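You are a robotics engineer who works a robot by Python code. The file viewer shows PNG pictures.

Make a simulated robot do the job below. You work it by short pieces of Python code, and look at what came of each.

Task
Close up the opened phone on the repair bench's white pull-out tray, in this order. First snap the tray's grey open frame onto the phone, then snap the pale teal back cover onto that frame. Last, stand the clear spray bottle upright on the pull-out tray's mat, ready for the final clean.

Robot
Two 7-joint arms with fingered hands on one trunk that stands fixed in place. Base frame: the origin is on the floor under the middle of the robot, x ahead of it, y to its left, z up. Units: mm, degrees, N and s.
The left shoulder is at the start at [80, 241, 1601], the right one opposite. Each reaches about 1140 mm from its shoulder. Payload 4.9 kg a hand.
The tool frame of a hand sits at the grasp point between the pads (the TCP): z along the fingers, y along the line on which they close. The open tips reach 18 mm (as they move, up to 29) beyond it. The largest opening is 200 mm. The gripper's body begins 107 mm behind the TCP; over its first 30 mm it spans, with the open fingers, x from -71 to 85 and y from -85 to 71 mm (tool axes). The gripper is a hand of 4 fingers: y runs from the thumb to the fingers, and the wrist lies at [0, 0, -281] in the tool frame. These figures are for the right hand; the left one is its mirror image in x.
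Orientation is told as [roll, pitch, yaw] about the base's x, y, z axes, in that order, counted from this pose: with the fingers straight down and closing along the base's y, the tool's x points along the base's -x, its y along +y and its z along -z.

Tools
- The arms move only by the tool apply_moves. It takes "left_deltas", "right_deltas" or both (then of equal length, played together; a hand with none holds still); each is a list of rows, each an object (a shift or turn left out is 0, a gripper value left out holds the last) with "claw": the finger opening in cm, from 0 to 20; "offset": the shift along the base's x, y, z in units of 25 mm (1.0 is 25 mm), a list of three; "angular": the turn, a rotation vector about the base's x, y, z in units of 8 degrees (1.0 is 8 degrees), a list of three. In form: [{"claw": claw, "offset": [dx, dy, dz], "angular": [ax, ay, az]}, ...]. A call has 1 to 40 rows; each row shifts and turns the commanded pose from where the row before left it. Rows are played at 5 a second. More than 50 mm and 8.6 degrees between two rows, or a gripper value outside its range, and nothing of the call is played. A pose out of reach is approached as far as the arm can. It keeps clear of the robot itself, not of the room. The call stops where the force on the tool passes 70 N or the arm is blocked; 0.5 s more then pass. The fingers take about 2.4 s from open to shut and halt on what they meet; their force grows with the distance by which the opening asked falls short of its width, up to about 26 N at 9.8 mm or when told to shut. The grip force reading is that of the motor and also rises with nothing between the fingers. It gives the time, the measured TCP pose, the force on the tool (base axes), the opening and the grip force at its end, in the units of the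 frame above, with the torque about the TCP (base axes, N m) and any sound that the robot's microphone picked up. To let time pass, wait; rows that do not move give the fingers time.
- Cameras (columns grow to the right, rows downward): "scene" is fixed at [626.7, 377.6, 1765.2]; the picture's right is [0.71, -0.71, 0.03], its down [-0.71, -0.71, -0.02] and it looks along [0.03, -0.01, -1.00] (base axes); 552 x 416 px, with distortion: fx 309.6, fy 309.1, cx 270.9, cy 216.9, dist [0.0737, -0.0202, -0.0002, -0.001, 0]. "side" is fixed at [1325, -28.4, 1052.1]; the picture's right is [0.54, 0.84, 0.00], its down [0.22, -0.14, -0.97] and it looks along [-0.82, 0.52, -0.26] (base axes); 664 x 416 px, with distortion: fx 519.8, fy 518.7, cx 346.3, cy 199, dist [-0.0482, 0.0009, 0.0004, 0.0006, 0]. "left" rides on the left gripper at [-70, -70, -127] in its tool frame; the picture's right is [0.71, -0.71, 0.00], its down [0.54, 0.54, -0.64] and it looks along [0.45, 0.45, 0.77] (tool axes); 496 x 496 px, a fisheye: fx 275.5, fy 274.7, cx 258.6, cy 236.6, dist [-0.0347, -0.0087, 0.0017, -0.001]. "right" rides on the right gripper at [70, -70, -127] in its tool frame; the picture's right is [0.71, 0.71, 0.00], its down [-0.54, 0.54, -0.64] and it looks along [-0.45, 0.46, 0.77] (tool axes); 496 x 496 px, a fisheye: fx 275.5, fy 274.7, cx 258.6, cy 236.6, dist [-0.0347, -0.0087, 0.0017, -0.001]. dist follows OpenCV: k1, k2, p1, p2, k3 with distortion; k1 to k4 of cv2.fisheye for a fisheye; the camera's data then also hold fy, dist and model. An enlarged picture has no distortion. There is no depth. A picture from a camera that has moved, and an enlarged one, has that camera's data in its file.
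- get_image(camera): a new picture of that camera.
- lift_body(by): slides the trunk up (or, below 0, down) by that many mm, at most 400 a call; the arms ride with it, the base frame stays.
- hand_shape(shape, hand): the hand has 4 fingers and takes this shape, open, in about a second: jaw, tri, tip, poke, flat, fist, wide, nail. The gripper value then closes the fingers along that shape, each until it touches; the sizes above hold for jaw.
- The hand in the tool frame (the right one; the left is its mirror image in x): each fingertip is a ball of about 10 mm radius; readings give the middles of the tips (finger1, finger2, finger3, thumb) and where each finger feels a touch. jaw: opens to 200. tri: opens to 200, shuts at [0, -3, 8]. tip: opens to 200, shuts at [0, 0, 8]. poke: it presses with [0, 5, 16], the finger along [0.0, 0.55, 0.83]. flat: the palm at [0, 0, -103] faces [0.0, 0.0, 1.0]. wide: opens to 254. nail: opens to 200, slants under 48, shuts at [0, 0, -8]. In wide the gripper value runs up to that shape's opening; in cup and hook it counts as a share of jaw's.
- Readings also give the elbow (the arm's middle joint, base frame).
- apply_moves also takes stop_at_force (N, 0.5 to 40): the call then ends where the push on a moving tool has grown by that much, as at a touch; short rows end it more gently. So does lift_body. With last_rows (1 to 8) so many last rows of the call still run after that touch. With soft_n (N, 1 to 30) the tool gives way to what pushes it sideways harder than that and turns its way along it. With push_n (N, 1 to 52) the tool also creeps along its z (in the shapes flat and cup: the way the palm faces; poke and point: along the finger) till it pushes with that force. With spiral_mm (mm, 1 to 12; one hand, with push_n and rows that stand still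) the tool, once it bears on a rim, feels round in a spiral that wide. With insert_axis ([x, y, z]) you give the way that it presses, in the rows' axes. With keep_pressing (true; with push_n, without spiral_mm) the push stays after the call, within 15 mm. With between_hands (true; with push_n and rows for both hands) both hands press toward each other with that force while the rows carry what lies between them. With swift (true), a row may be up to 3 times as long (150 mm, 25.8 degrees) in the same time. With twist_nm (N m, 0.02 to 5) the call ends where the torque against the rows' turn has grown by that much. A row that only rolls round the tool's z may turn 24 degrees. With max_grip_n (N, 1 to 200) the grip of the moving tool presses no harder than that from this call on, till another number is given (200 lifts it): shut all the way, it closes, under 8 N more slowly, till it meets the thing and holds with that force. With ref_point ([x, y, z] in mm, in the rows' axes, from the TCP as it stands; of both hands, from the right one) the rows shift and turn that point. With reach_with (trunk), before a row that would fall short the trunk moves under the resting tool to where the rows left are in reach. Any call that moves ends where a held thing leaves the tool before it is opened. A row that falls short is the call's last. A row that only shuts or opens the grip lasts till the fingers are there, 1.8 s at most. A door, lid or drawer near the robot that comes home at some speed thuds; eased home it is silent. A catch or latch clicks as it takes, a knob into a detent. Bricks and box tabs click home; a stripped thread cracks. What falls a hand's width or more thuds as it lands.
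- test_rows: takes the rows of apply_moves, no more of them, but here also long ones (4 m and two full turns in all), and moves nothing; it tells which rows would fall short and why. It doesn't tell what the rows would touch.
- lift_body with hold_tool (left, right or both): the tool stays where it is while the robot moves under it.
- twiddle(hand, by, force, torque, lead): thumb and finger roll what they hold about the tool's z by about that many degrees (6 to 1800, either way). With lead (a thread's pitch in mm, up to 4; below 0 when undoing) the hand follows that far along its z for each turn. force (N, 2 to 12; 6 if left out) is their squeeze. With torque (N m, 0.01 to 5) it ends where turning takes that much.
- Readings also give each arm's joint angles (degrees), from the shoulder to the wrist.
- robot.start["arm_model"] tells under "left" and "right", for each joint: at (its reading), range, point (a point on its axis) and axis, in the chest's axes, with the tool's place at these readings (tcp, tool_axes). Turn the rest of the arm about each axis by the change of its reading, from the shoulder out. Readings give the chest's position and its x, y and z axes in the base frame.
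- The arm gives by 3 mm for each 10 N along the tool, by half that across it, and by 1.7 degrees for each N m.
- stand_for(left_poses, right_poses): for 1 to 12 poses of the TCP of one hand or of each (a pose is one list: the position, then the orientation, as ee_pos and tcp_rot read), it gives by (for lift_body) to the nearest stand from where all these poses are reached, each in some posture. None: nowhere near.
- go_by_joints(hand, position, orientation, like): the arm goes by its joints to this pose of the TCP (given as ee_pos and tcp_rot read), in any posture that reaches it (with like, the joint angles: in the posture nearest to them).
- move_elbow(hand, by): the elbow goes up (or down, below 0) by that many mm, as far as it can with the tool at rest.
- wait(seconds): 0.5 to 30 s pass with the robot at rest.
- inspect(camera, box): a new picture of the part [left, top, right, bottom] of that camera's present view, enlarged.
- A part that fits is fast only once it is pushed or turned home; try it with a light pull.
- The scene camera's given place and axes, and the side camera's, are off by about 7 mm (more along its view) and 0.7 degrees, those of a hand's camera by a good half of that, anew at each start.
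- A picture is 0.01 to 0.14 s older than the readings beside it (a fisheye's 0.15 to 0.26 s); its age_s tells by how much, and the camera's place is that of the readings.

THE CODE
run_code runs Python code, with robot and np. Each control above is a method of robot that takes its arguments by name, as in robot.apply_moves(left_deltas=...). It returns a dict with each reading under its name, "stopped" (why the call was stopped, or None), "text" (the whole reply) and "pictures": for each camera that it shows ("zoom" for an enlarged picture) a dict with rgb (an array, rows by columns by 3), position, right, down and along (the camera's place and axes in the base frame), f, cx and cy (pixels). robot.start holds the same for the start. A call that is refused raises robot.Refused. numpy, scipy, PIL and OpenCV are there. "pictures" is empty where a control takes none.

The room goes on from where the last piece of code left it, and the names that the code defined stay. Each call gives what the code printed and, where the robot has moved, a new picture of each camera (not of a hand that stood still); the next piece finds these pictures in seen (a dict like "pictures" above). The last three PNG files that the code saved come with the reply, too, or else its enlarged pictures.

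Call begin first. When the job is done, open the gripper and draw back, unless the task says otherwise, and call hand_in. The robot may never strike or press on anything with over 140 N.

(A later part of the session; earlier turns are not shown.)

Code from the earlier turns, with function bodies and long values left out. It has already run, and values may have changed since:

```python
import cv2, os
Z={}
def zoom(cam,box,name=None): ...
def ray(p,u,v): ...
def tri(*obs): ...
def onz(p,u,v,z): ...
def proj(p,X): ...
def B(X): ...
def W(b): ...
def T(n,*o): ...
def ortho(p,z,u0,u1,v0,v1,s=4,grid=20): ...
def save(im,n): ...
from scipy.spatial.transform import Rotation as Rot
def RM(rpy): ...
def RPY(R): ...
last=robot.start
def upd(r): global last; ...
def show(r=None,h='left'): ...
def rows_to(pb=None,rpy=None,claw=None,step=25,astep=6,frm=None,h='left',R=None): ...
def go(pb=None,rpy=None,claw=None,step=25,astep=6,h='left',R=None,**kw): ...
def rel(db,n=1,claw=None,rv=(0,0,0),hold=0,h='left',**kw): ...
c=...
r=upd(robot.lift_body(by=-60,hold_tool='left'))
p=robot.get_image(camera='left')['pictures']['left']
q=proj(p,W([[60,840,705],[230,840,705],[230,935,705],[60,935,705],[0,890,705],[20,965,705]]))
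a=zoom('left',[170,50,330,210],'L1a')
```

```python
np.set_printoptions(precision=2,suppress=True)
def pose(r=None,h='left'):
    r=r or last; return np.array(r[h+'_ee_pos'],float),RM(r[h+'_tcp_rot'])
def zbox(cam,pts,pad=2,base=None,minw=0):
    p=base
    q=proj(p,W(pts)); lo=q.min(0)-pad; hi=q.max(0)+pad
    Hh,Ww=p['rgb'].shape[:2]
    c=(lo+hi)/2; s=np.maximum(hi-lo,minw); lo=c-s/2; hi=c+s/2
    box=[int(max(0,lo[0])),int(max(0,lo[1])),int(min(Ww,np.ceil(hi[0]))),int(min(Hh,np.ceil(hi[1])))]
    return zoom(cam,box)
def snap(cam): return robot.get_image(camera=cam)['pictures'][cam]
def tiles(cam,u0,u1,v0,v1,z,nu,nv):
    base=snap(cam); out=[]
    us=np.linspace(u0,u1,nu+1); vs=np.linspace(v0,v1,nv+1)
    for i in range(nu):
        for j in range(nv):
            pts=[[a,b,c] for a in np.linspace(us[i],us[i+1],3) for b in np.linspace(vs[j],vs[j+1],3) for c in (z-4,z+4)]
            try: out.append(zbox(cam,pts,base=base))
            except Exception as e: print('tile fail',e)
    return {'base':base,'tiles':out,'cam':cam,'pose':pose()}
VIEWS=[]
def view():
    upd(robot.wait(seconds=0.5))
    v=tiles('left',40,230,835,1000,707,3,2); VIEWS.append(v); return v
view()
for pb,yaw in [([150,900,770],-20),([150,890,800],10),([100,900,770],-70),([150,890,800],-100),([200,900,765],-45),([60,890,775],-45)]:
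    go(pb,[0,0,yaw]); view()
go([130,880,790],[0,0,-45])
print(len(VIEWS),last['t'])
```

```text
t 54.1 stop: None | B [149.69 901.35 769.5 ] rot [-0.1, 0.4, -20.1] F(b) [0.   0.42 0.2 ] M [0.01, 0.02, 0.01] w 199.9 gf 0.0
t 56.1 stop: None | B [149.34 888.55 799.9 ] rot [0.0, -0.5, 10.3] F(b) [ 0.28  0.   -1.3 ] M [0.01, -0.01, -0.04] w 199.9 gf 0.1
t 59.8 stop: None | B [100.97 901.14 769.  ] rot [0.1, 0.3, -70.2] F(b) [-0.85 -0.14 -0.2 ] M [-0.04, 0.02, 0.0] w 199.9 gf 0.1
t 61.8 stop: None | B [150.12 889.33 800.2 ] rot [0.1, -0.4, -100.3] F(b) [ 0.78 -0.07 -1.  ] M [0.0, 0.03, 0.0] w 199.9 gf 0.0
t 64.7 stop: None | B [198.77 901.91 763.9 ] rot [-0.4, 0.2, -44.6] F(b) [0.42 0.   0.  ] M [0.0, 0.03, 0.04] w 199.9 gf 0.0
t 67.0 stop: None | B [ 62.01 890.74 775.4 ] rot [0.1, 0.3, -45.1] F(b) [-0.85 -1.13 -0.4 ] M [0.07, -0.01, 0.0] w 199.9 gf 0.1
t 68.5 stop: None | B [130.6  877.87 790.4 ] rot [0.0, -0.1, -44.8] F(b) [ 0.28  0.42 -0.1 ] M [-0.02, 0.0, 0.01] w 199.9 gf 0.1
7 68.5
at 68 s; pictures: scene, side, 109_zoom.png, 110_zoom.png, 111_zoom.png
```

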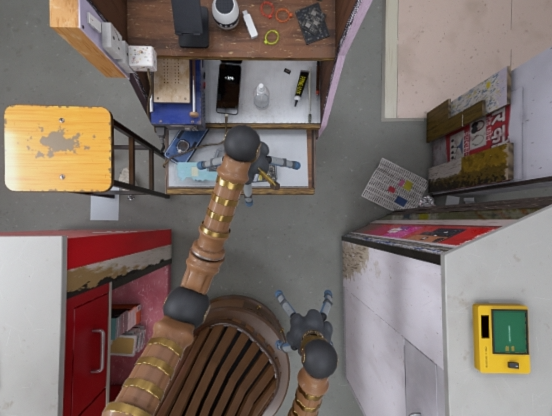

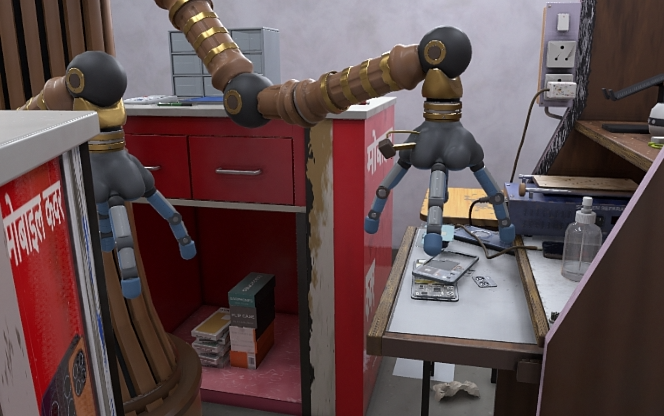

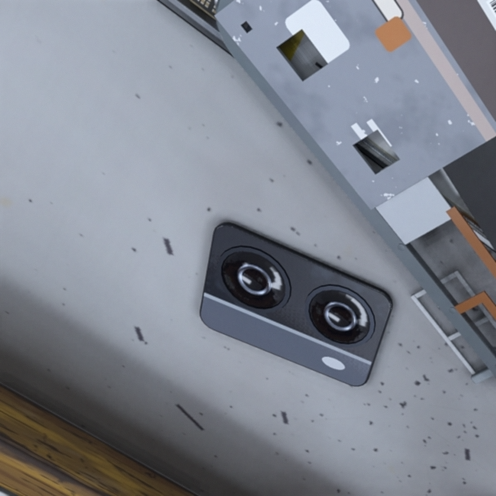

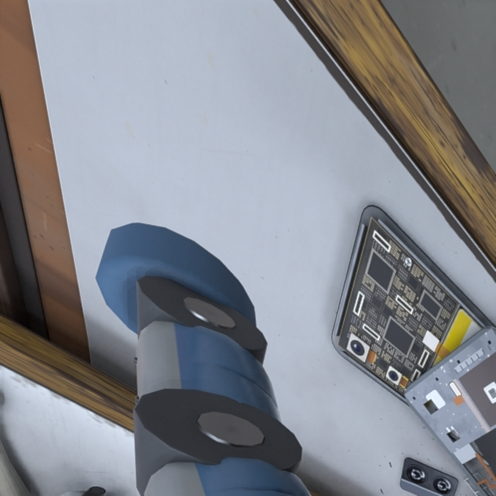

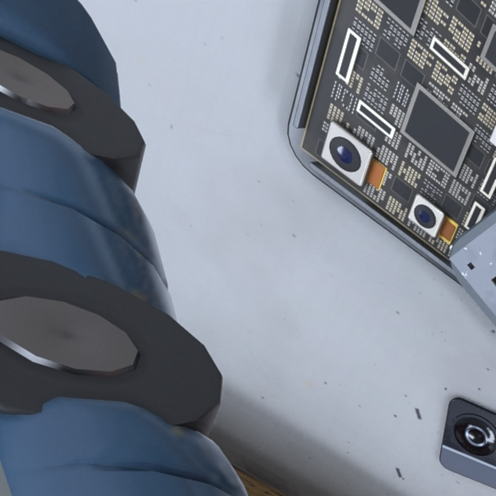

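```python
from scipy.optimize import least_squares
def plane_grid(u0,u1,v0,v1,s,z):
    us=u0+np.arange(int((u1-u0)*s))/s; vs=v1-np.arange(int((v1-v0)*s))/s
    U,V=np.meshgrid(us,vs)
    Zz=z(U,V) if callable(z) else np.full_like(U,z)
    return np.stack([U,V,Zz],-1)
def mosaic_pts(v,P,fix=None):
    sh=P.shape[:2]; Pw=W(P).reshape(-1,3)
    out=np.zeros(sh+(3,),np.uint8); best=np.zeros(sh)
    for t in v['tiles']:
        t2=fix(t,v) if fix else t
        q=proj(t2,Pw).reshape(sh+(2,)).astype(np.float32)
        h,w=t['rgb'].shape[:2]
        ok=(q[...,0]>1)&(q[...,0]<w-2)&(q[...,1]>1)&(q[...,1]<h-2)&(t['f']>best)
        im=cv2.remap(np.ascontiguousarray(t['rgb']),q[...,0],q[...,1],cv2.INTER_CUBIC)
        out[ok]=im[ok]; best[ok]=t['f']
    return out
RG=(30,240,830,1010); SS=5
PG=plane_grid(*RG,SS,707)
MO=[mosaic_pts(v,PG) for v in VIEWS]
sift=cv2.SIFT_create(nfeatures=4000,contrastThreshold=0.02)
KD=[sift.detectAndCompute(cv2.cvtColor(m,cv2.COLOR_RGB2GRAY),None) for m in MO]
def camR(p): return np.stack([p['right'],p['down'],p['along']],1)
def kp2dir(v,pt):
    X=W([RG[0]+pt[0]/SS,RG[3]-pt[1]/SS,707]); b=v['base']
    d=camR(b).T@(X-b['position']); return d/np.linalg.norm(d)
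bf=cv2.BFMatcher(); M=[]
for i in range(len(VIEWS)):
    for j in range(i+1,len(VIEWS)):
        ms=bf.knnMatch(KD[i][1],KD[j][1],k=2); n=0
        for a,b in ms:
            if a.distance<0.7*b.distance:
                p1=np.array(KD[i][0][a.queryIdx].pt);p2=np.array(KD[j][0][a.trainIdx].pt)
                if np.linalg.norm(p1-p2)<15*SS: M.append((i,j,kp2dir(VIEWS[i],p1),kp2dir(VIEWS[j],p2),p1,p2)); n+=1
        print(i,j,n,end='; ')
for v in VIEWS:
    P_,R_=v['pose']; print(R_.T@(v['base']['position']-P_), np.degrees(Rot.from_matrix(R_.T@camR(v['base'])).as_rotvec()))
save(np.vstack([np.hstack([MO[0],MO[1]]),np.hstack([MO[3],MO[5]])])[::2,::2],'m')
```

```text
0 1 644; 0 2 532; 0 3 745; 0 4 798; 0 5 667; 0 6 753; 1 2 899; 1 3 526; 1 4 530; 1 5 723; 1 6 485; 2 3 490; 2 4 470; 2 5 539; 2 6 438; 3 4 1172; 3 5 450; 3 6 1054; 4 5 516; 4 6 1030; 5 6 452; [ -69.68  -68.95 -126.82] [-38.06  15.78 -43.08]
[ -69.45  -71.58 -126.82] [-37.92  15.53 -43.14]
[ -70.64  -70.61 -126.53] [-37.9   15.69 -43.24]
[ -69.22  -70.31 -126.51] [-37.77  15.64 -43.12]
[ -67.96  -69.82 -126.26] [-37.68  15.83 -43.18]
[ -70.79  -69.24 -126.96] [-37.93  15.7  -43.11]
[ -68.21  -69.28 -126.4 ] [-37.63  15.55 -43.25]
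at 68 s; pictures: m.png
```

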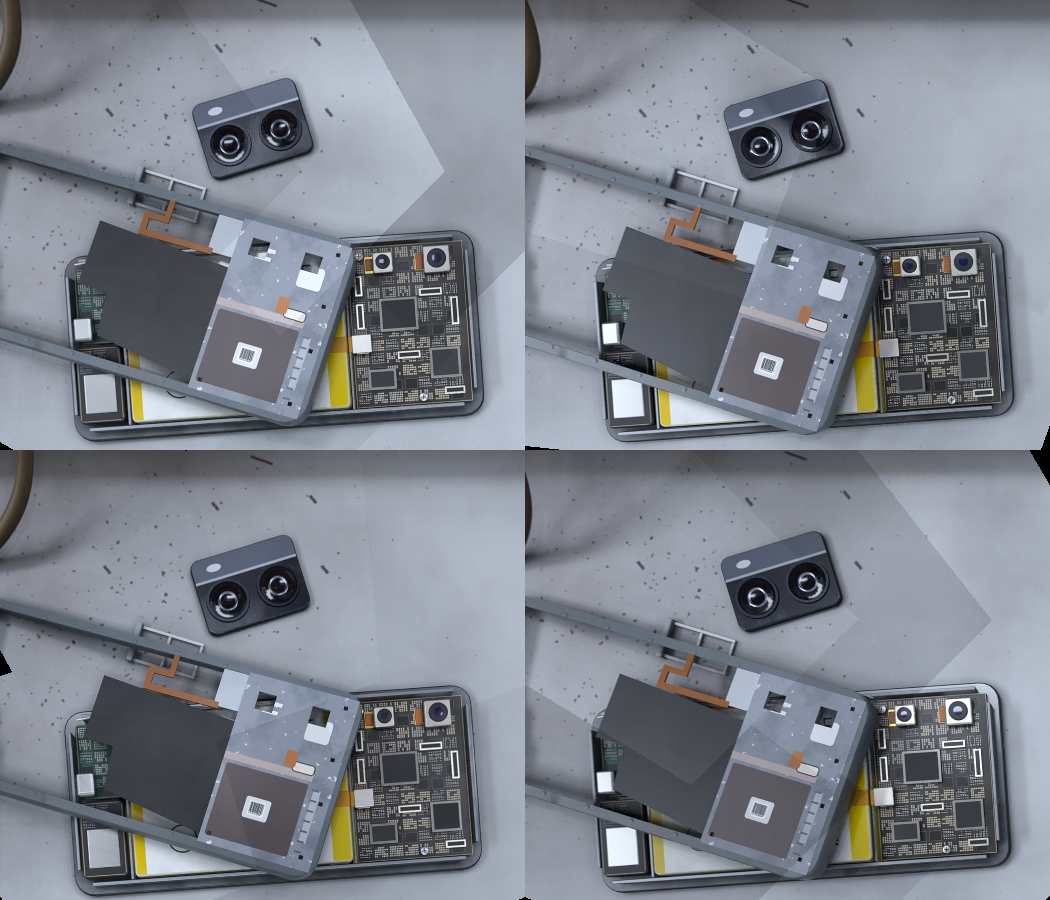

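```python
MI=np.array([m[0] for m in M]);MJ=np.array([m[1] for m in M]);D1=np.array([m[2] for m in M]);D2=np.array([m[3] for m in M])
NV=len(VIEWS)
Rnom=Rot.from_rotvec(np.radians([-37.85,15.67,-43.15])).as_matrix()
rt=np.array([.7071,-.7071,0]);al=np.array([0.4545,0.4545,0.766]);al/=np.linalg.norm(al);Rnom=np.stack([rt/np.linalg.norm(rt),np.cross(al,rt)/np.linalg.norm(rt),al],1)
print(np.degrees(Rot.from_matrix(Rnom).as_rotvec()))
tnom=np.array([-70,-70,-127.])
def rv(x): return Rot.from_rotvec(np.radians(x)).as_matrix()
def campose(x,k,src):
    b=VIEWS[k]['base']
    if src=='cam': P_,R_=b['position'],camR(b)
    else:
        p,R=VIEWS[k]['pose']; P_,R_=p+R@tnom,R@Rnom
    P_=P_+R_@x[0:3]+x[6+6*k:9+6*k]; R_=rv(x[9+6*k:12+6*k])@R_@rv(x[3:6])
    return P_,R_
def res(x,src,sp,sr,mask):
    C=[campose(x,k,src) for k in range(NV)]
    Ps=np.array([c[0] for c in C]);Rs=np.array([c[1] for c in C])
    a=np.einsum('nij,nj->ni',Rs[MI],D1);b=np.einsum('nij,nj->ni',Rs[MJ],D2)
    n=np.cross(a,b);n/=np.linalg.norm(n,axis=1)[:,None]
    e=np.einsum('ni,ni->n',n,Ps[MJ]-Ps[MI])
    if mask is None: return e
    e=e[mask]/0.15; e=np.sign(e)*np.sqrt(np.log1p(e**2))
    pr=x[6:].reshape(-1,6)/np.array([sp]*3+[sr]*3)
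    return np.concatenate([e,pr.ravel(),x[:3]/3,x[3:6]/0.4])
SOL={}
for src in ('cam','tcp'):
    x=np.zeros(6+6*NV); mask=np.ones(len(M),bool)
    for th in (1.0,0.4,0.3):
        x=least_squares(res,x,args=(src,0.5,0.1,mask),max_nfev=30).x
        e=res(x,src,0,0,None); mask=np.abs(e)<th
    print(src,mask.sum(),len(M),np.std(e[mask]),'mount',x[:6]); print(x[6:].reshape(-1,6)); SOL[src]=(x,mask)
```

```text
[-37.89  15.69 -43.12]
cam 12841 13913 0.06215196161429273 mount [-0.29  4.2   3.63 -0.22 -0.39  0.21]
[[-0.05 -0.17 -1.13 -0.12 -0.02  0.05]
 [-0.15  0.51 -0.13  0.01  0.02  0.01]
 [-0.08  0.35 -0.84 -0.   -0.07 -0.02]
 [ 0.39  0.3   0.39  0.01 -0.03 -0.08]
 [ 0.27  0.32  0.11  0.02 -0.11 -0.06]
 [-1.5   0.75  0.43 -0.03  0.07  0.09]
 [ 1.12 -2.06  1.17  0.08  0.03 -0.02]]
tcp 12848 13913 0.06188685198433924 mount [ 1.13  5.15  4.04 -0.09 -0.37  0.13]
[[ 0.71  0.36 -0.97  0.09  0.    0.01]
 [-1.34 -0.59  0.23  0.05 -0.06 -0.05]
 [ 0.08  0.75 -1.07 -0.    0.    0.05]
 [ 0.02 -0.55  0.33 -0.06 -0.02 -0.12]
 [ 0.23  0.73 -0.5   0.09 -0.01  0.02]
 [-0.75  0.64  1.07  0.04  0.06  0.04]
 [ 1.04 -1.35  0.91 -0.17 -0.03  0.03]]
at 68 s; pictures: none, as the robot has not moved
```

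```python
def avgpose(b,ps):
    p,R=ps; P1,R1=p+R@tnom,R@Rnom; P2,R2=b['position'],camR(b)
    return (P1+P2)/2, Rot.from_matrix(np.array([R1,R2])).mean().as_matrix()
AP=[avgpose(v['base'],v['pose']) for v in VIEWS]
def campose(x,k,src):
    P_,R_=AP[k]
    return P_+R_@x[0:3]+x[6+6*k:9+6*k], rv(x[9+6*k:12+6*k])@R_@rv(x[3:6])
x,mask=SOL['tcp']
x=least_squares(res,x,args=('avg',0.55,0.07,mask),max_nfev=40).x
print(x[:6]);print(x[6:].reshape(-1,6)); XS=x; MT=x[:3].copy(); MR=rv(x[3:6])
for k,v in enumerate(VIEWS): v['cal']=campose(x,k,0)
def fix(t,v):
    P_,R_=v['cal']; t=dict(t); t['position']=P_; t['right'],t['down'],t['along']=R_.T; return t
Ps=np.array([v['cal'][0] for v in VIEWS]);Rs=np.array([v['cal'][1] for v in VIEWS])
def tri2(Pa,a,Pb,b):
    w=Pa-Pb; ab=(a*b).sum(1); d=(a*w).sum(1); e=(b*w).sum(1); den=1-ab**2
    s=(ab*e-d)/den; t=(e-ab*d)/den
    return (Pa+a*s[:,None]+Pb+b*t[:,None])/2, np.degrees(np.arccos(ab))
a=np.einsum('nij,nj->ni',Rs[MI],D1);b=np.einsum('nij,nj->ni',Rs[MJ],D2)
X,ang=tri2(Ps[MI],a,Ps[MJ],b); ok=mask&(ang>20); XB=B(X[ok]); print(len(XB))
import matplotlib; matplotlib.use('Agg'); import matplotlib.pyplot as plt
plt.figure(figsize=(12,9)); plt.scatter(XB[:,0],XB[:,1],c=XB[:,2],s=6,cmap='turbo',vmin=np.percentile(XB[:,2],1),vmax=np.percentile(XB[:,2],99)); plt.colorbar(); plt.axis('equal'); plt.tight_layout(); plt.savefig('pc.png',dpi=80)
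def fitplane(P):
    m=np.ones(len(P),bool)
    for th in (2,1,0.5,0.3):
        A=np.c_[P[:,0]-100,P[:,1]-900,np.ones(len(P))]; c=np.linalg.lstsq(A[m],P[m,2],rcond=None)[0]; m=np.abs(A@c-P[:,2])<th
    return c,m.sum(),len(P)
c,n,N=fitplane(XB[(XB[:,1]>960)|((XB[:,0]>180)&(XB[:,1]>935))]); print('mat',np.degrees(c[:2]),c[2],n,N)
c,n,N=fitplane(XB[(XB[:,0]>178)&(XB[:,0]<215)&(XB[:,1]>850)&(XB[:,1]<905)]); print('board',np.degrees(c[:2]),c[2],n,N)
```

```text
[ 0.35  4.82  3.92 -0.16 -0.35  0.16]
[[ 0.35  0.1  -1.07 -0.01 -0.01  0.03]
 [-0.79 -0.02  0.06  0.04 -0.01 -0.02]
 [-0.    0.56 -1.02  0.01 -0.02  0.02]
 [ 0.24 -0.18  0.4  -0.03 -0.02 -0.09]
 [ 0.27  0.57 -0.21  0.04 -0.05 -0.02]
 [-1.24  0.8   0.77  0.    0.06  0.07]
 [ 1.17 -1.83  1.07 -0.04  0.01  0.01]]
5478
Traceback (most recent call last):
  File "code12", line 21, in <module>
    import matplotlib; matplotlib.use('Agg'); import matplotlib.pyplot as plt
    ^^^^^^^^^^^^^^^^^
ModuleNotFoundError: No module named 'matplotlib'
at 68 s; pictures: none, as the robot has not moved
```

```python
MO=[mosaic_pts(v,PG,fix) for v in VIEWS]
im=MO[0].copy()
cells={}
for p in XB: cells.setdefault((int(p[0]//9),int(p[1]//6)),[]).append(p)
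for k,l in cells.items():
    l=np.array(l); m=l[np.argsort(l[:,2])[len(l)//2]]
    if len(l)>=2:
        q=(int((m[0]-RG[0])*SS),int((RG[3]-m[1])*SS)); cv2.circle(im,q,2,(255,0,0),-1); cv2.putText(im,'%.1f'%(m[2]-690),(q[0]+2,q[1]-2),0,0.4,(255,255,0),1)
save(im,'pc')
def fitplane(P):
    m=np.ones(len(P),bool)
    for th in (2,1,0.5,0.3):
        A=np.c_[P[:,0]-100,P[:,1]-900,np.ones(len(P))]; c=np.linalg.lstsq(A[m],P[m,2],rcond=None)[0]; m=np.abs(A@c-P[:,2])<th
    return c,m.sum(),len(P)
c,n,N=fitplane(XB[(XB[:,1]>960)|((XB[:,0]>180)&(XB[:,1]>935))]); print('mat',np.degrees(c[:2]),c[2],n,N)
c,n,N=fitplane(XB[(XB[:,0]>178)&(XB[:,0]<215)&(XB[:,1]>850)&(XB[:,1]<905)]); print('board',np.degrees(c[:2]),c[2],n,N)
```

```text
mat [0.03 0.04] 711.5153659003498 349 372
board [-0.03  0.11] 716.2103485162949 2286 2574
at 68 s; pictures: pc.png
```

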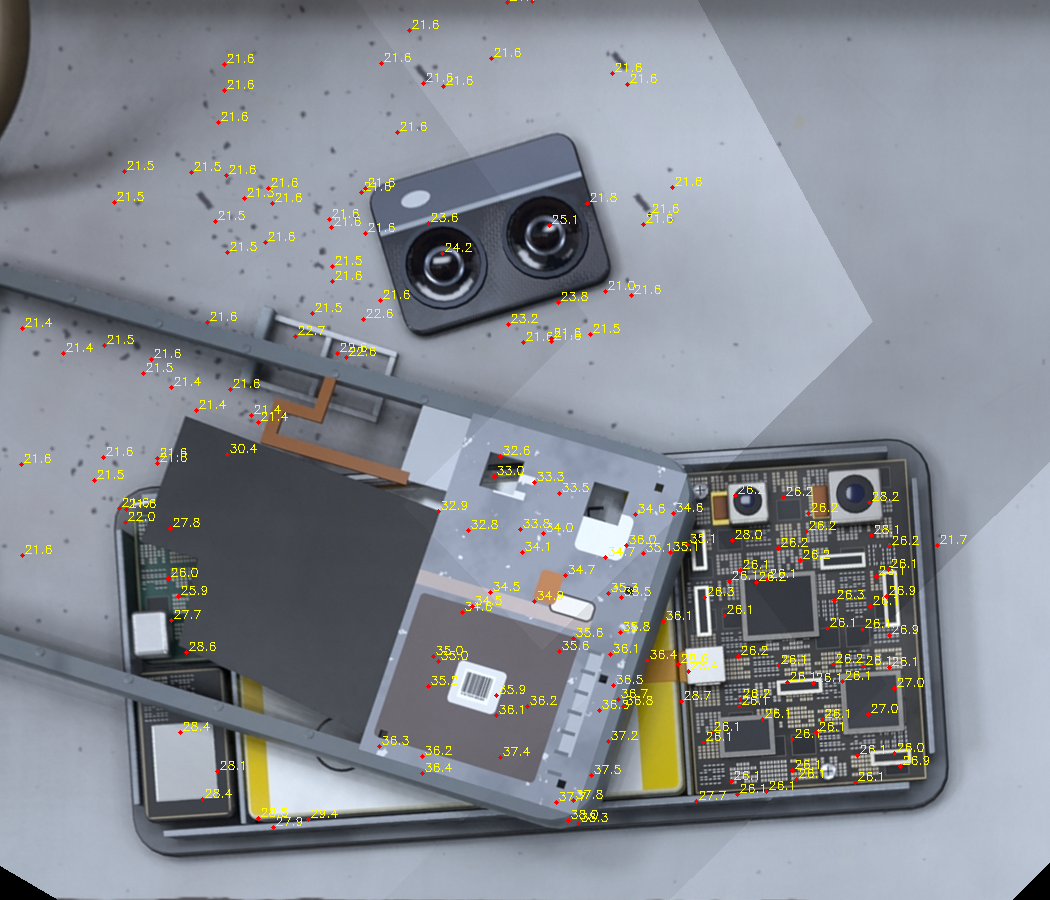

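```python
sel=XB[(XB[:,2]>721)&(XB[:,0]>100)&(XB[:,0]<165)]
cF,n,N=fitplane(sel); print('frame plate',np.degrees(cF[:2]),cF,n,N)
zf=lambda U,V: cF[0]*(U-100)+cF[1]*(V-900)+cF[2]
go([280,940,790],[0,0,-45],claw=30)
go([280,940,745],[0,0,-45])
r=rel([0,0,-24],n=16,stop_at_force=2)
print(r['text'])
r=upd(robot.wait(seconds=1)); show()
zoom('side',[400,220,530,320],'touch')
vt={'base':snap('left'),'pose':pose()}
vt['z']=zoom('left',[190,130,330,270])
rel([0,0,50],n=3)
```

```text
frame plate [ 1.96 -3.85] [  0.03  -0.07 722.88] 1442 1490
t 70.4 stop: None | B [280.44 943.7  790.8 ] rot [-0.1, -0.1, -44.8] F(b) [-0.42  0.71  0.2 ] M [0.01, -0.01, 0.03] w 86.5 gf 0.2
t 71.5 stop: None | B [280.16 939.74 750.2 ] rot [-0.1, 0.1, -45.4] F(b) [-0.14  0.57 -0.9 ] M [0.04, -0.03, 0.01] w 32.7 gf 0.1
    left hand out of reach, approached as far as the arm can: row 2 (row 2: the arm is stretched; short by 9.0 mm and 0.0 degrees)
t 73.3 stop: None | B [281.15 939.32 745.1 ] rot [-0.1, 0.0, -45.4] F(b) [-0.21  0.07 -1.3 ] M [0.02, -0.01, 0.03] w 29.9 gf 0.1
    left hand out of reach, approached as far as the arm can: row 6 (row 6: the arm is stretched; short by 3.0 mm and 0.0 degrees)
t: 73.3
left_ee_pos: [863.0, 465.4, 745.1]
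left_tcp_rot: [-0.1, 0.0, -45.4]
left_ft_force: [-0.1, 0.2, -1.3]
left_moment: [0.02, -0.01, 0.03]
left_gripper_width: 29.9
left_finger_force: 0.1
left_shape: tip
left_fingertips: [[-145.9, 0.6, -13.1], [0.4, 24.4, 7.6], [144.9, -0.5, -12.9], [0.1, -25.3, 8.4]]
left_joint angles: [15.9, 64.5, 2.2, 10.3, -2.0, -74.7, 28.3]
left_elbow: [483.9, 357.8, 1178.9]
left hand out of reach, approached as far as the arm can: row 6 (row 6: the arm is stretched; short by 3.0 mm and 0.0 degrees)
right_ee_pos: [492.0, 63.3, 755.9]
right_tcp_rot: [-0.1, 0.1, 0.1]
right_ft_force: [-0.3, -0.3, 0.2]
right_moment: [-0.01, 0.04, 0.01]
right_gripper_width: 199.8
right_finger_force: 0.1
right_shape: jaw
right_fingertips: [[109.5, -0.1, 7.7], [0.2, 109.1, 7.9], [-109.4, -0.2, 8.5], [-0.1, -110.0, 8.2]]
right_joint angles: [-39.8, 9.9, 3.7, 105.3, -0.8, -115.2, -54.2]
right_elbow: [172.3, -165.0, 903.1]
left joints allow a turn about the tool's z of: [200.0, -140.0]
trunk travel left (down, up): [-352.0, 488.0]
chest position: [5.8, 2.0, 1333.2]
chest axes: [[1.0, 0.0, -0.0046], [0.0, 1.0, -0.0017], [0.0046, 0.0017, 1.0]]
t 74.3 stop: None | B [281.22 939.25 745.  ] rot [-0.1, 0.0, -45.4] F(b) [ 0.35 -0.78  0.5 ] M [0.02, 0.02, -0.01] w 29.9 gf 0.0
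t 75.8 stop: None | B [277.26 936.14 795.5 ] rot [0.0, 0.0, -45.4] F(b) [ 0.21 -0.49 -0.5 ] M [0.01, 0.04, 0.03] w 29.9 gf 0.0
at 76 s; pictures: scene, left, side, 118_zoom.png, 120_zoom.png
```

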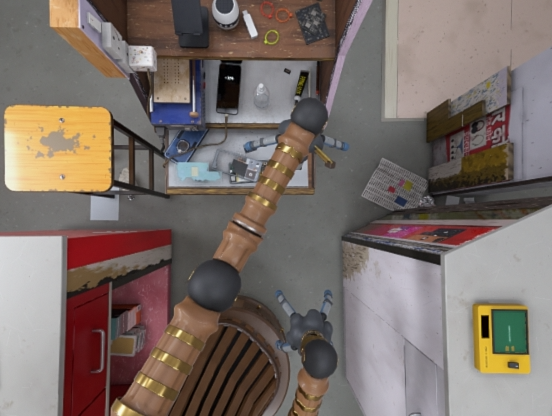

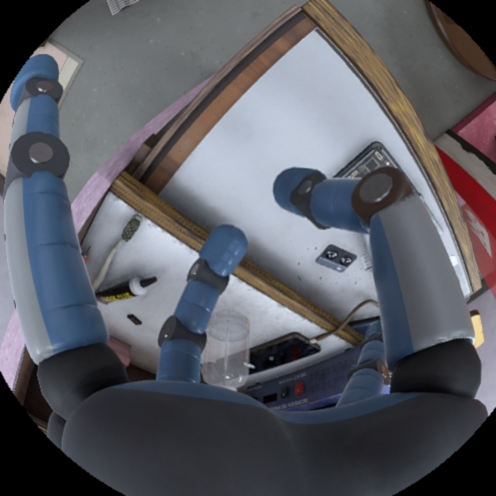

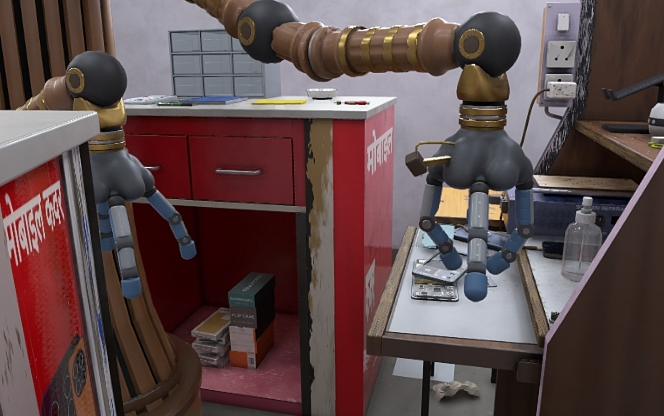

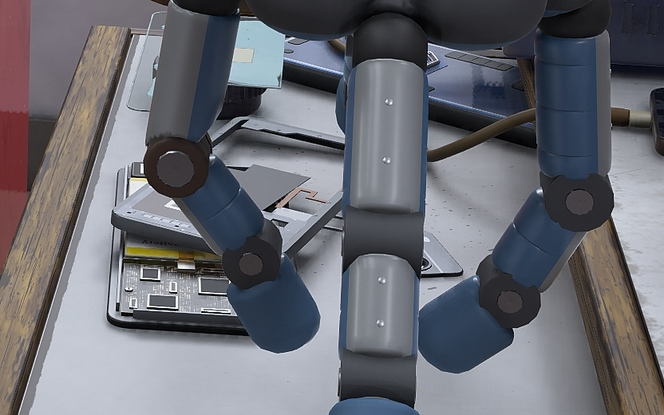

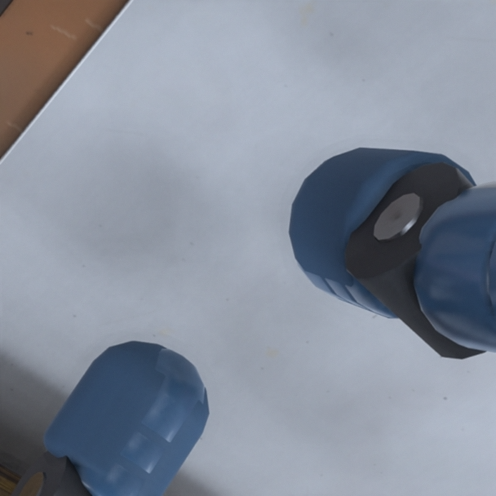

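```python
r=upd(robot.lift_body(by=-90,hold_tool='left')); show(); print(r['chest position'],r['left_joint angles'],r['right_ee_pos'])
go([280,940,742],[0,0,-45])
r=rel([0,0,-22],n=22,stop_at_force=2)
r=upd(robot.wait(seconds=1)); show()
print(r['left_fingertips'],[k for k in r.keys()])
zoom('side',[400,220,530,320],'touch')
vt={'base':snap('left'),'pose':pose()}
print('tcp by cam',B(vt['base']['position']-camR(vt['base'])@Rnom.T@tnom))
vt['z']=zoom('left',[190,130,330,270])
rel([0,0,50],n=3)
```

```text
t 77.8 stop: None | B [278.39 934.58 797.5 ] rot [0.0, 0.0, -45.4] F(b) [ 0.92  0.49 -0.7 ] M [0.01, -0.01, 0.04] w 29.9 gf 0.0
[5.1, 2.8, 1243.5] [16.7, 55.9, -1.6, 47.8, 1.3, -103.3, 29.1] [492.4, 62.7, 667.0]
t 78.8 stop: None | B [278.67 940.24 742.6 ] rot [0.1, 0.3, -44.9] F(b) [ 1.06 -0.35 -0.3 ] M [0.02, -0.02, 0.0] w 29.9 gf 0.0
t 83.5 stop: None | B [279.1  942.22 720.8 ] rot [0.2, 0.2, -44.9] F(b) [-0.57  0.   -0.3 ] M [0.0, -0.02, 0.02] w 29.9 gf 0.1
t 84.5 stop: None | B [279.1  942.22 720.8 ] rot [0.2, 0.2, -44.9] F(b) [-0.28 -0.57 -0.4 ] M [0.0, 0.02, 0.03] w 29.9 gf 0.2
[[-145.9, 0.6, -13.1], [0.4, 24.4, 7.6], [145.9, -0.3, -12.7], [0.1, -25.3, 8.4]] ['stopped', 'text', 't', 'left_ee_pos', 'left_tcp_rot', 'left_ft_force', 'left_mean force', 'left_moment', 'left_gripper_width', 'left_finger_force', 'left_shape', 'left_fingertips', 'left_joint angles', 'left_elbow', 'right_ee_pos', 'right_tcp_rot', 'right_ft_force', 'right_mean force', 'right_moment', 'right_gripper_width', 'right_finger_force', 'right_shape', 'right_fingertips', 'right_joint angles', 'right_elbow', 'trunk travel left (down, up)', 'chest position', 'chest axes', 'pictures']
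tcp by cam [278.4  942.62 720.05]
t 85.6 stop: None | B [279.1  939.82 769.9 ] rot [0.3, 0.2, -44.9] F(b) [ 0.57 -0.28 -0.6 ] M [-0.01, 0.01, 0.0] w 29.9 gf 0.1
at 86 s; pictures: scene, right, left, side, 127_zoom.png, 129_zoom.png
```

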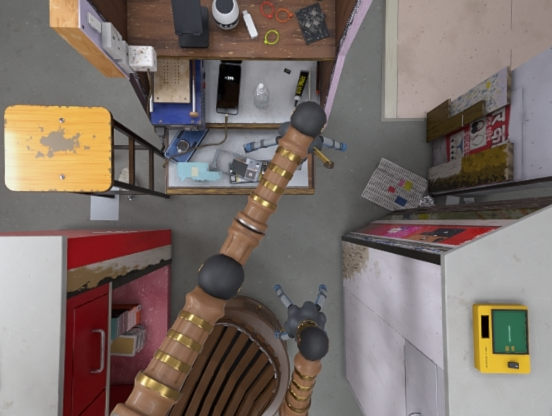

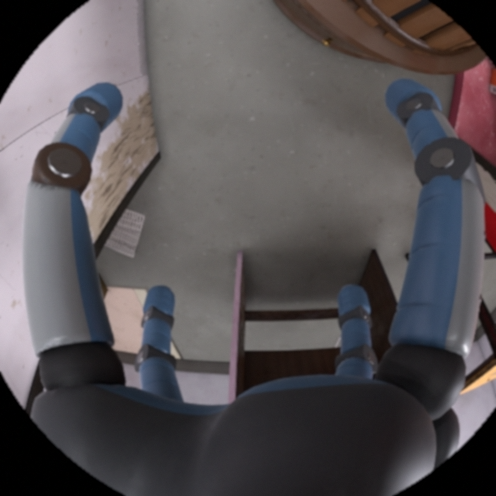

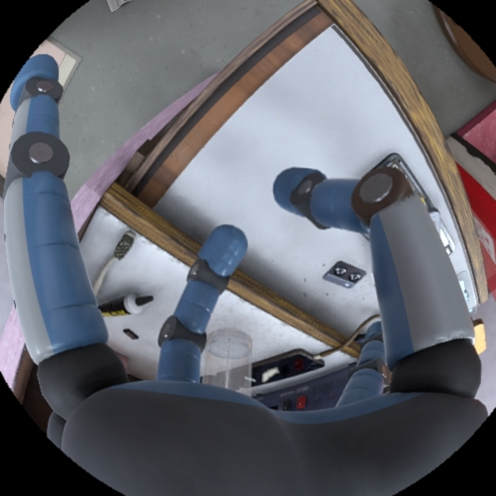

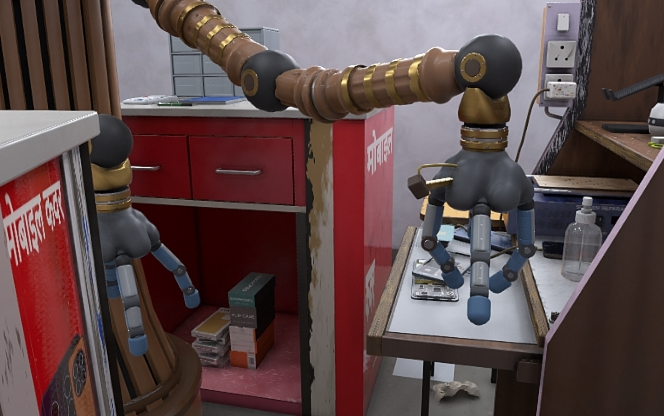

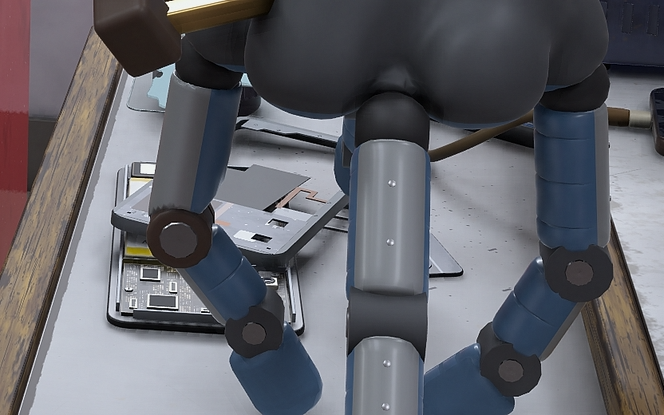

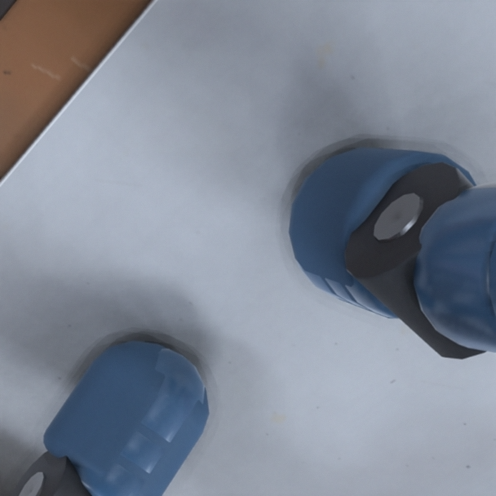

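```python
def res(x,src,sp,sr,mask):
    C=[campose(x,k,src) for k in range(NV)]
    Ps=np.array([c[0] for c in C]);Rs=np.array([c[1] for c in C])
    a=np.einsum('nij,nj->ni',Rs[MI],D1);b=np.einsum('nij,nj->ni',Rs[MJ],D2)
    t=Ps[MJ]-Ps[MI]; t/=np.linalg.norm(t,axis=1)[:,None]
    e=np.einsum('ni,ni->n',np.cross(a,b),t)/np.sqrt((np.cross(t,a)**2).sum(1)+(np.cross(t,b)**2).sum(1))*280
    if mask is None: return e
    e=e[mask]/0.15; e=np.sign(e)*np.sqrt(np.log1p(e**2))
    pr=x[6:].reshape(-1,6)/np.array([sp]*3+[sr]*3)
    return np.concatenate([e*0.3,pr.ravel(),x[:3]/3,x[3:6]/0.4])
x=least_squares(res,XS,args=('avg',0.5,0.07,mask),max_nfev=100).x
print(x[:6],'tool',Rnom@x[:3]);print(x[6:].reshape(-1,6))
def recloud(x):
    global XB
    for k,v in enumerate(VIEWS): v['cal']=campose(x,k,0)
    Ps=np.array([v['cal'][0] for v in VIEWS]);Rs=np.array([v['cal'][1] for v in VIEWS])
    a=np.einsum('nij,nj->ni',Rs[MI],D1);b=np.einsum('nij,nj->ni',Rs[MJ],D2)
    X,ang=tri2(Ps[MI],a,Ps[MJ],b); ok=mask&(ang>20); XB=B(X[ok])
    c,n,N=fitplane(XB[(XB[:,1]>965)|((XB[:,0]>185)&(XB[:,1]>940))]); print('mat',np.degrees(c[:2]),c[2],n,N)
    c,n,N=fitplane(XB[(XB[:,0]>178)&(XB[:,0]<215)&(XB[:,1]>850)&(XB[:,1]<905)]); print('board',np.degrees(c[:2]),c[2],n,N)
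recloud(x); XS=x
go([280,940,726],[0,0,-45])
r=rel([0,0,-14],n=20,stop_at_force=2)
r=upd(robot.wait(seconds=1)); show(); print(r['left_mean force'])
zoom('side',[400,230,530,340],'touch')
vt={'base':snap('left'),'pose':pose()}
print('tcp by cam',B(vt['base']['position']-camR(vt['base'])@Rnom.T@tnom))
vt['z']=zoom('left',[190,130,330,270])
rel([0,0,50],n=3)
```

```text
[ 0.7   2.63  2.44 -0.11 -0.36  0.17] tool [3.03 2.04 0.18]
[[ 0.04 -0.02 -0.72 -0.03 -0.    0.03]
 [-0.28 -0.01 -0.27  0.02 -0.01 -0.02]
 [ 0.09  0.41 -0.48  0.01 -0.02  0.  ]
 [-0.2   0.45  0.01 -0.01 -0.   -0.08]
 [ 0.42 -0.02  0.33  0.03 -0.05 -0.01]
 [ 0.2  -0.35  0.28 -0.    0.03  0.06]
 [-0.27 -0.46  0.86 -0.02  0.02  0.01]]
mat [ 0.06 -0.02] 705.2504804693648 332 354
board [-0.03  0.05] 710.1613136856298 2320 2616
t 86.6 stop: None | B [281.99 941.16 727.3 ] rot [-0.3, -0.2, -44.9] F(b) [-0.85 -0.14  0.1 ] M [0.03, 0.03, -0.02] w 29.9 gf 0.2
t 89.8 stop: stopped in row 14 (left hand): the force on the tool changed by as much as was asked; the commanded pose now lies on the row's line, as far along as the tool got | B [280.51 943.07 720.1 ] rot [-0.3, -0.2, -44.9] F(b) [-0.21 -0.49  0.7 ] M [0.01, 0.02, 0.0] w 29.3 gf 0.1
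    left_touch: [-, [2.0, 21.7, 19.9], -, -]
t 90.8 stop: None | B [280.23 941.37 718.7 ] rot [-0.3, -0.2, -44.9] F(b) [-0.07  0.92  1.6 ] M [0.06, 0.01, -0.03] w 30.6 gf 0.0
    left_touch: [-, [1.1, 22.9, 19.2], -, [2.7, -26.0, 19.4]]
[0.14, 0.72, 1.11]
tcp by cam [280.37 940.74 716.88]
t 91.9 stop: None | B [280.16 939.89 769.3 ] rot [-0.3, -0.2, -45.0] F(b) [ 0.92 -0.07  0.4 ] M [0.0, 0.0, 0.02] w 30.7 gf 0.0
at 92 s; pictures: scene, side, 135_zoom.png, 137_zoom.png
```

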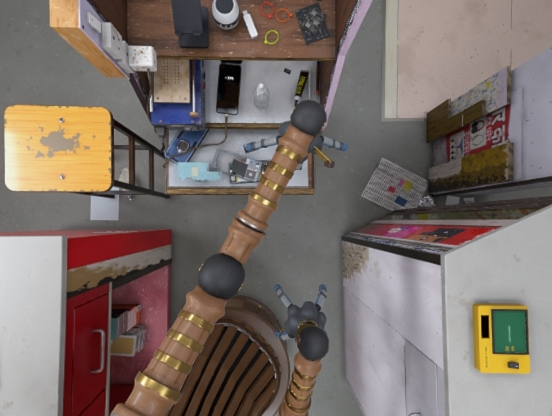

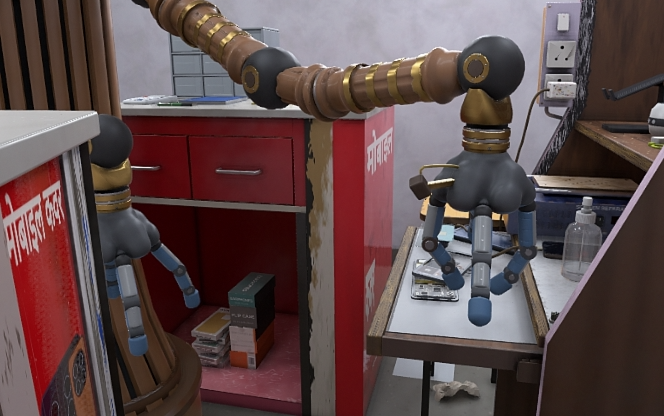

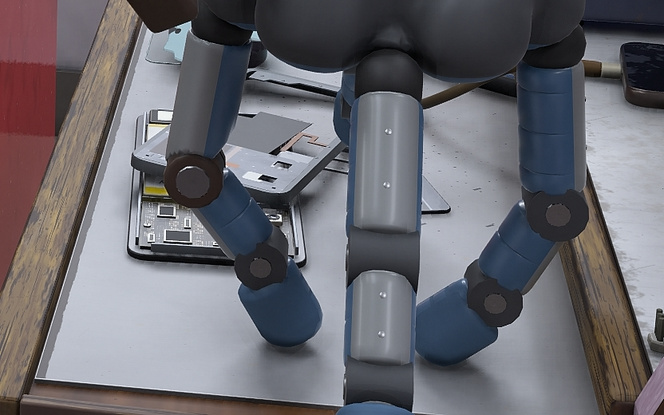

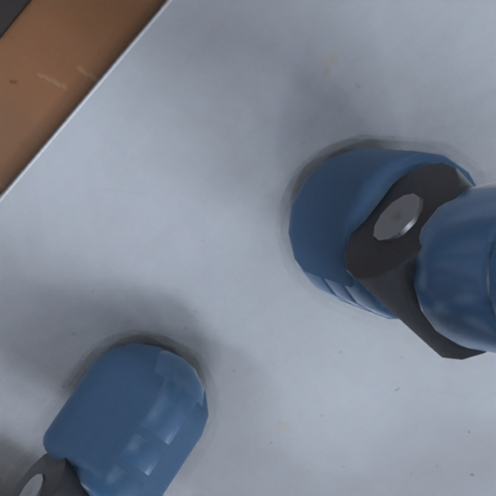

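```python
x=XS.copy(); x[:3]+=Rnom.T@np.array([0,0,5.25]); recloud(x); XS=x; MT=x[:3].copy(); MR=rv(x[3:6])
sel=XB[(XB[:,2]>709.5)&(XB[:,0]>100)&(XB[:,0]<165)]
cF,n,N=fitplane(sel); print('frame plate',np.degrees(cF[:2]),cF[2],n,N)
zf=lambda U,V: cF[0]*(U-100)+cF[1]*(V-900)+cF[2]
def drawgrid(im,u0,u1,v0,v1,s,grid=10,col=(255,0,0)):
    im=im.copy()
    for u in range(int(np.ceil(u0/grid)*grid),int(u1),grid):
        x=int(round((u-u0)*s)); cv2.putText(im,str(u),(x-10,10),0,0.33,col,1)
        for v in range(int(np.ceil(v0/grid)*grid),int(v1),grid):
            y=int(round((v1-v)*s)); cv2.drawMarker(im,(x,y),col,cv2.MARKER_CROSS,3,1)
    for v in range(int(np.ceil(v0/grid)*grid),int(v1),grid):
        y=int(round((v1-v)*s)); cv2.putText(im,str(v),(0,y+3),0,0.33,col,1)
    return im
def calib_view(v):
    P_,R_=avgpose(v['base'],v['pose']); v['cal']=(P_+R_@MT,R_@MR); return v
go([60,900,790],[0,0,-45],claw=200)
upd(robot.wait(seconds=0.5))
vA=calib_view(tiles('left',-20,190,835,975,710,3,2))
g=(-20,190,835,975)
save(drawgrid(mosaic_pts(vA,plane_grid(*g,5,zf),fix),*g,5),'fr')
go([0,880,790],[0,0,-45])
upd(robot.wait(seconds=0.5))
vB=calib_view(tiles('left',-130,60,830,975,715,3,2))
g=(-130,60,830,975)
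save(drawgrid(mosaic_pts(vB,plane_grid(*g,5,719),fix),*g,5),'cv')
```

```text
mat [0.06 0.01] 699.9608481158159 332 354
board [-0.    0.04] 704.8604371366839 2322 2618
frame plate [ 2.   -3.91] 711.7590580276831 1411 1469
t 94.9 stop: None | B [ 58.69 902.27 789.2 ] rot [0.0, -0.1, -45.1] F(b) [-0.14  0.28  0.9 ] M [-0.01, -0.02, 0.0] w 199.5 gf 0.0
t 96.5 stop: None | B [  0.78 878.86 789.2 ] rot [0.2, 0.0, -45.1] F(b) [0.57 0.57 0.4 ] M [0.01, 0.0, 0.02] w 199.5 gf 0.0
at 97 s; pictures: scene, left, side, fr.png, cv.png
```

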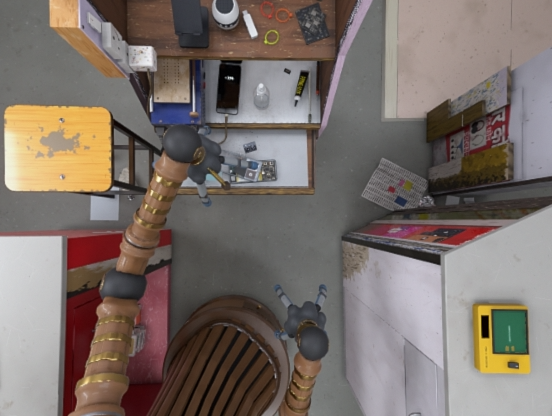

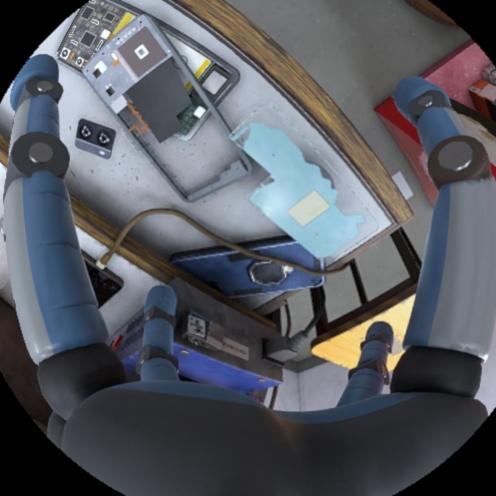

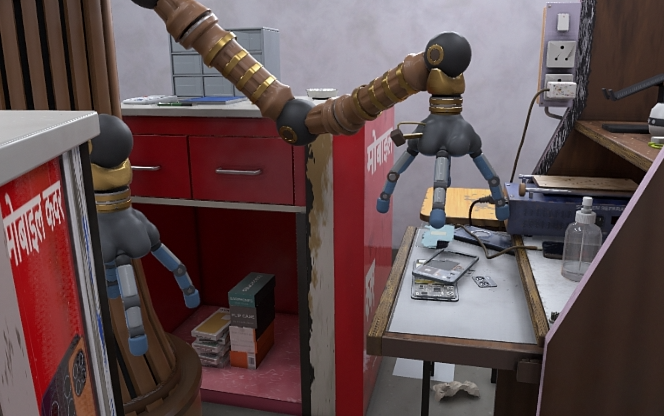

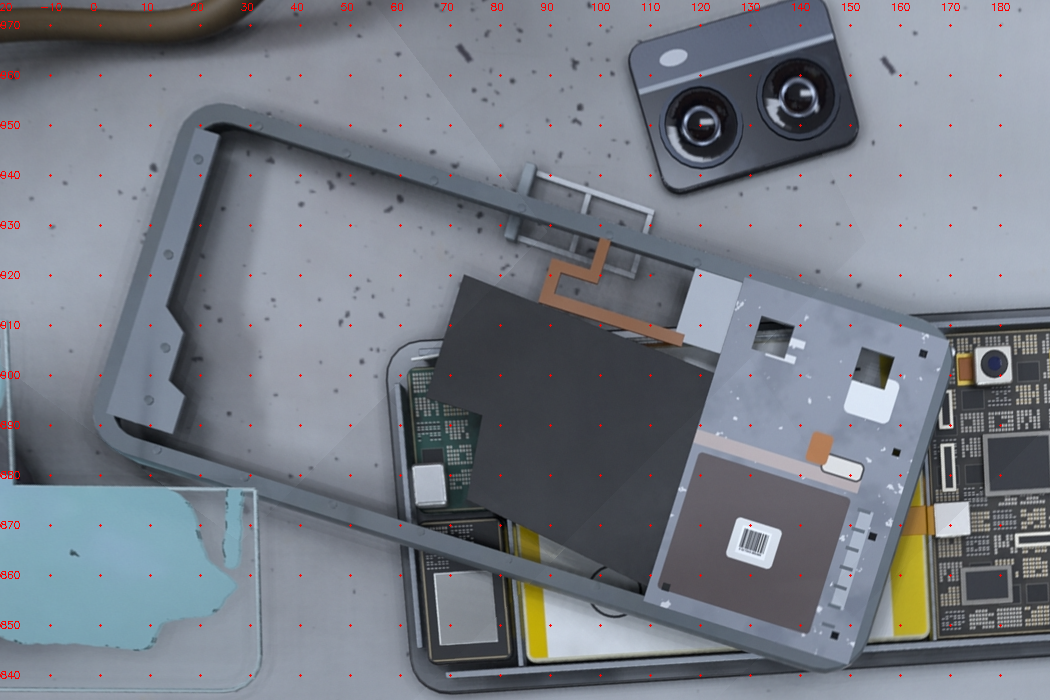

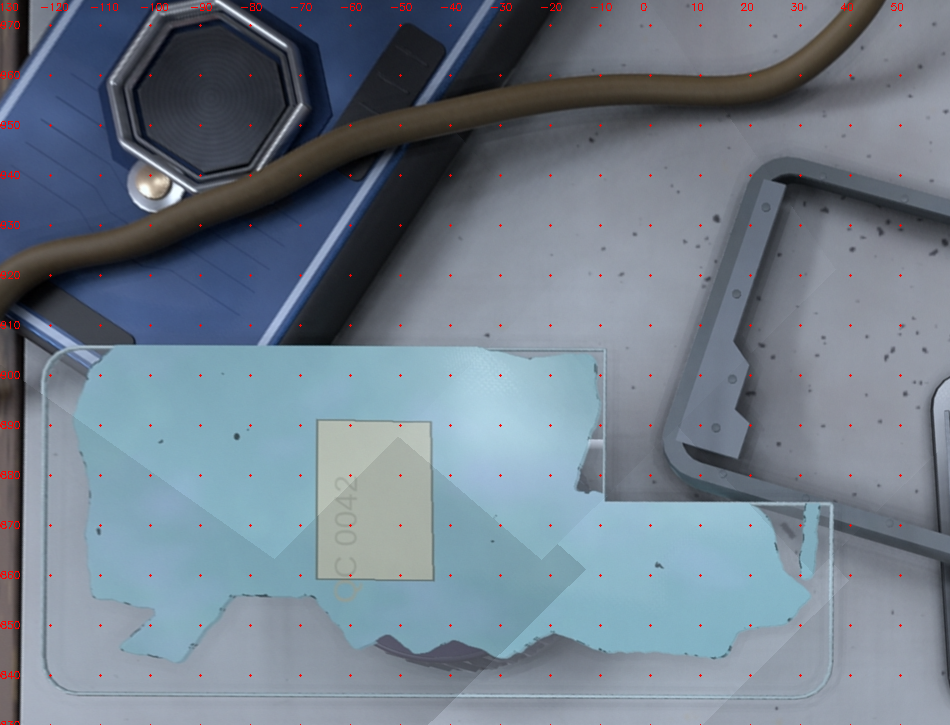

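```python
def frame_axes(c,ang,su,sv):
    n=np.array([-su,-sv,1.]);n/=np.linalg.norm(n)
    e1=np.array([np.cos(np.radians(ang)),np.sin(np.radians(ang)),0]);e1[2]=su*e1[0]+sv*e1[1];e1/=np.linalg.norm(e1)
    return np.array(c,float),np.stack([e1,np.cross(n,e1),n],1)
def obj_grid(O,a0,a1,b0,b1,s,h=0):
    a=a0+np.arange(int((a1-a0)*s))/s; b=b1-np.arange(int((b1-b0)*s))/s
    A,Bb=np.meshgrid(a,b)
    return O[0]+np.stack([A,Bb,np.full_like(A,h)],-1)@O[1].T
OF=frame_axes([84.5,897.5,zf(84.5,897.5)],-16.7,cF[0],cF[1])
g=(-88,88,-44,44)
ims=[drawgrid(mosaic_pts(v,obj_grid(OF,*g,6),fix),*g,6) for v in (VIEWS[2],VIEWS[4],vA,vB)]
save(np.vstack(ims[:2]),'f1');save(np.vstack(ims[2:]),'f2')
print([B(v['cal'][0]) for v in (VIEWS[2],VIEWS[4],vA,vB)])
```

```text
[array([243.57, 904.08, 921.4 ]), array([131.46, 796.26, 921.46]), array([124.94, 834.75, 910.92]), array([ 66.84, 811.34, 911.49])]
at 97 s; pictures: f1.png, f2.png
```

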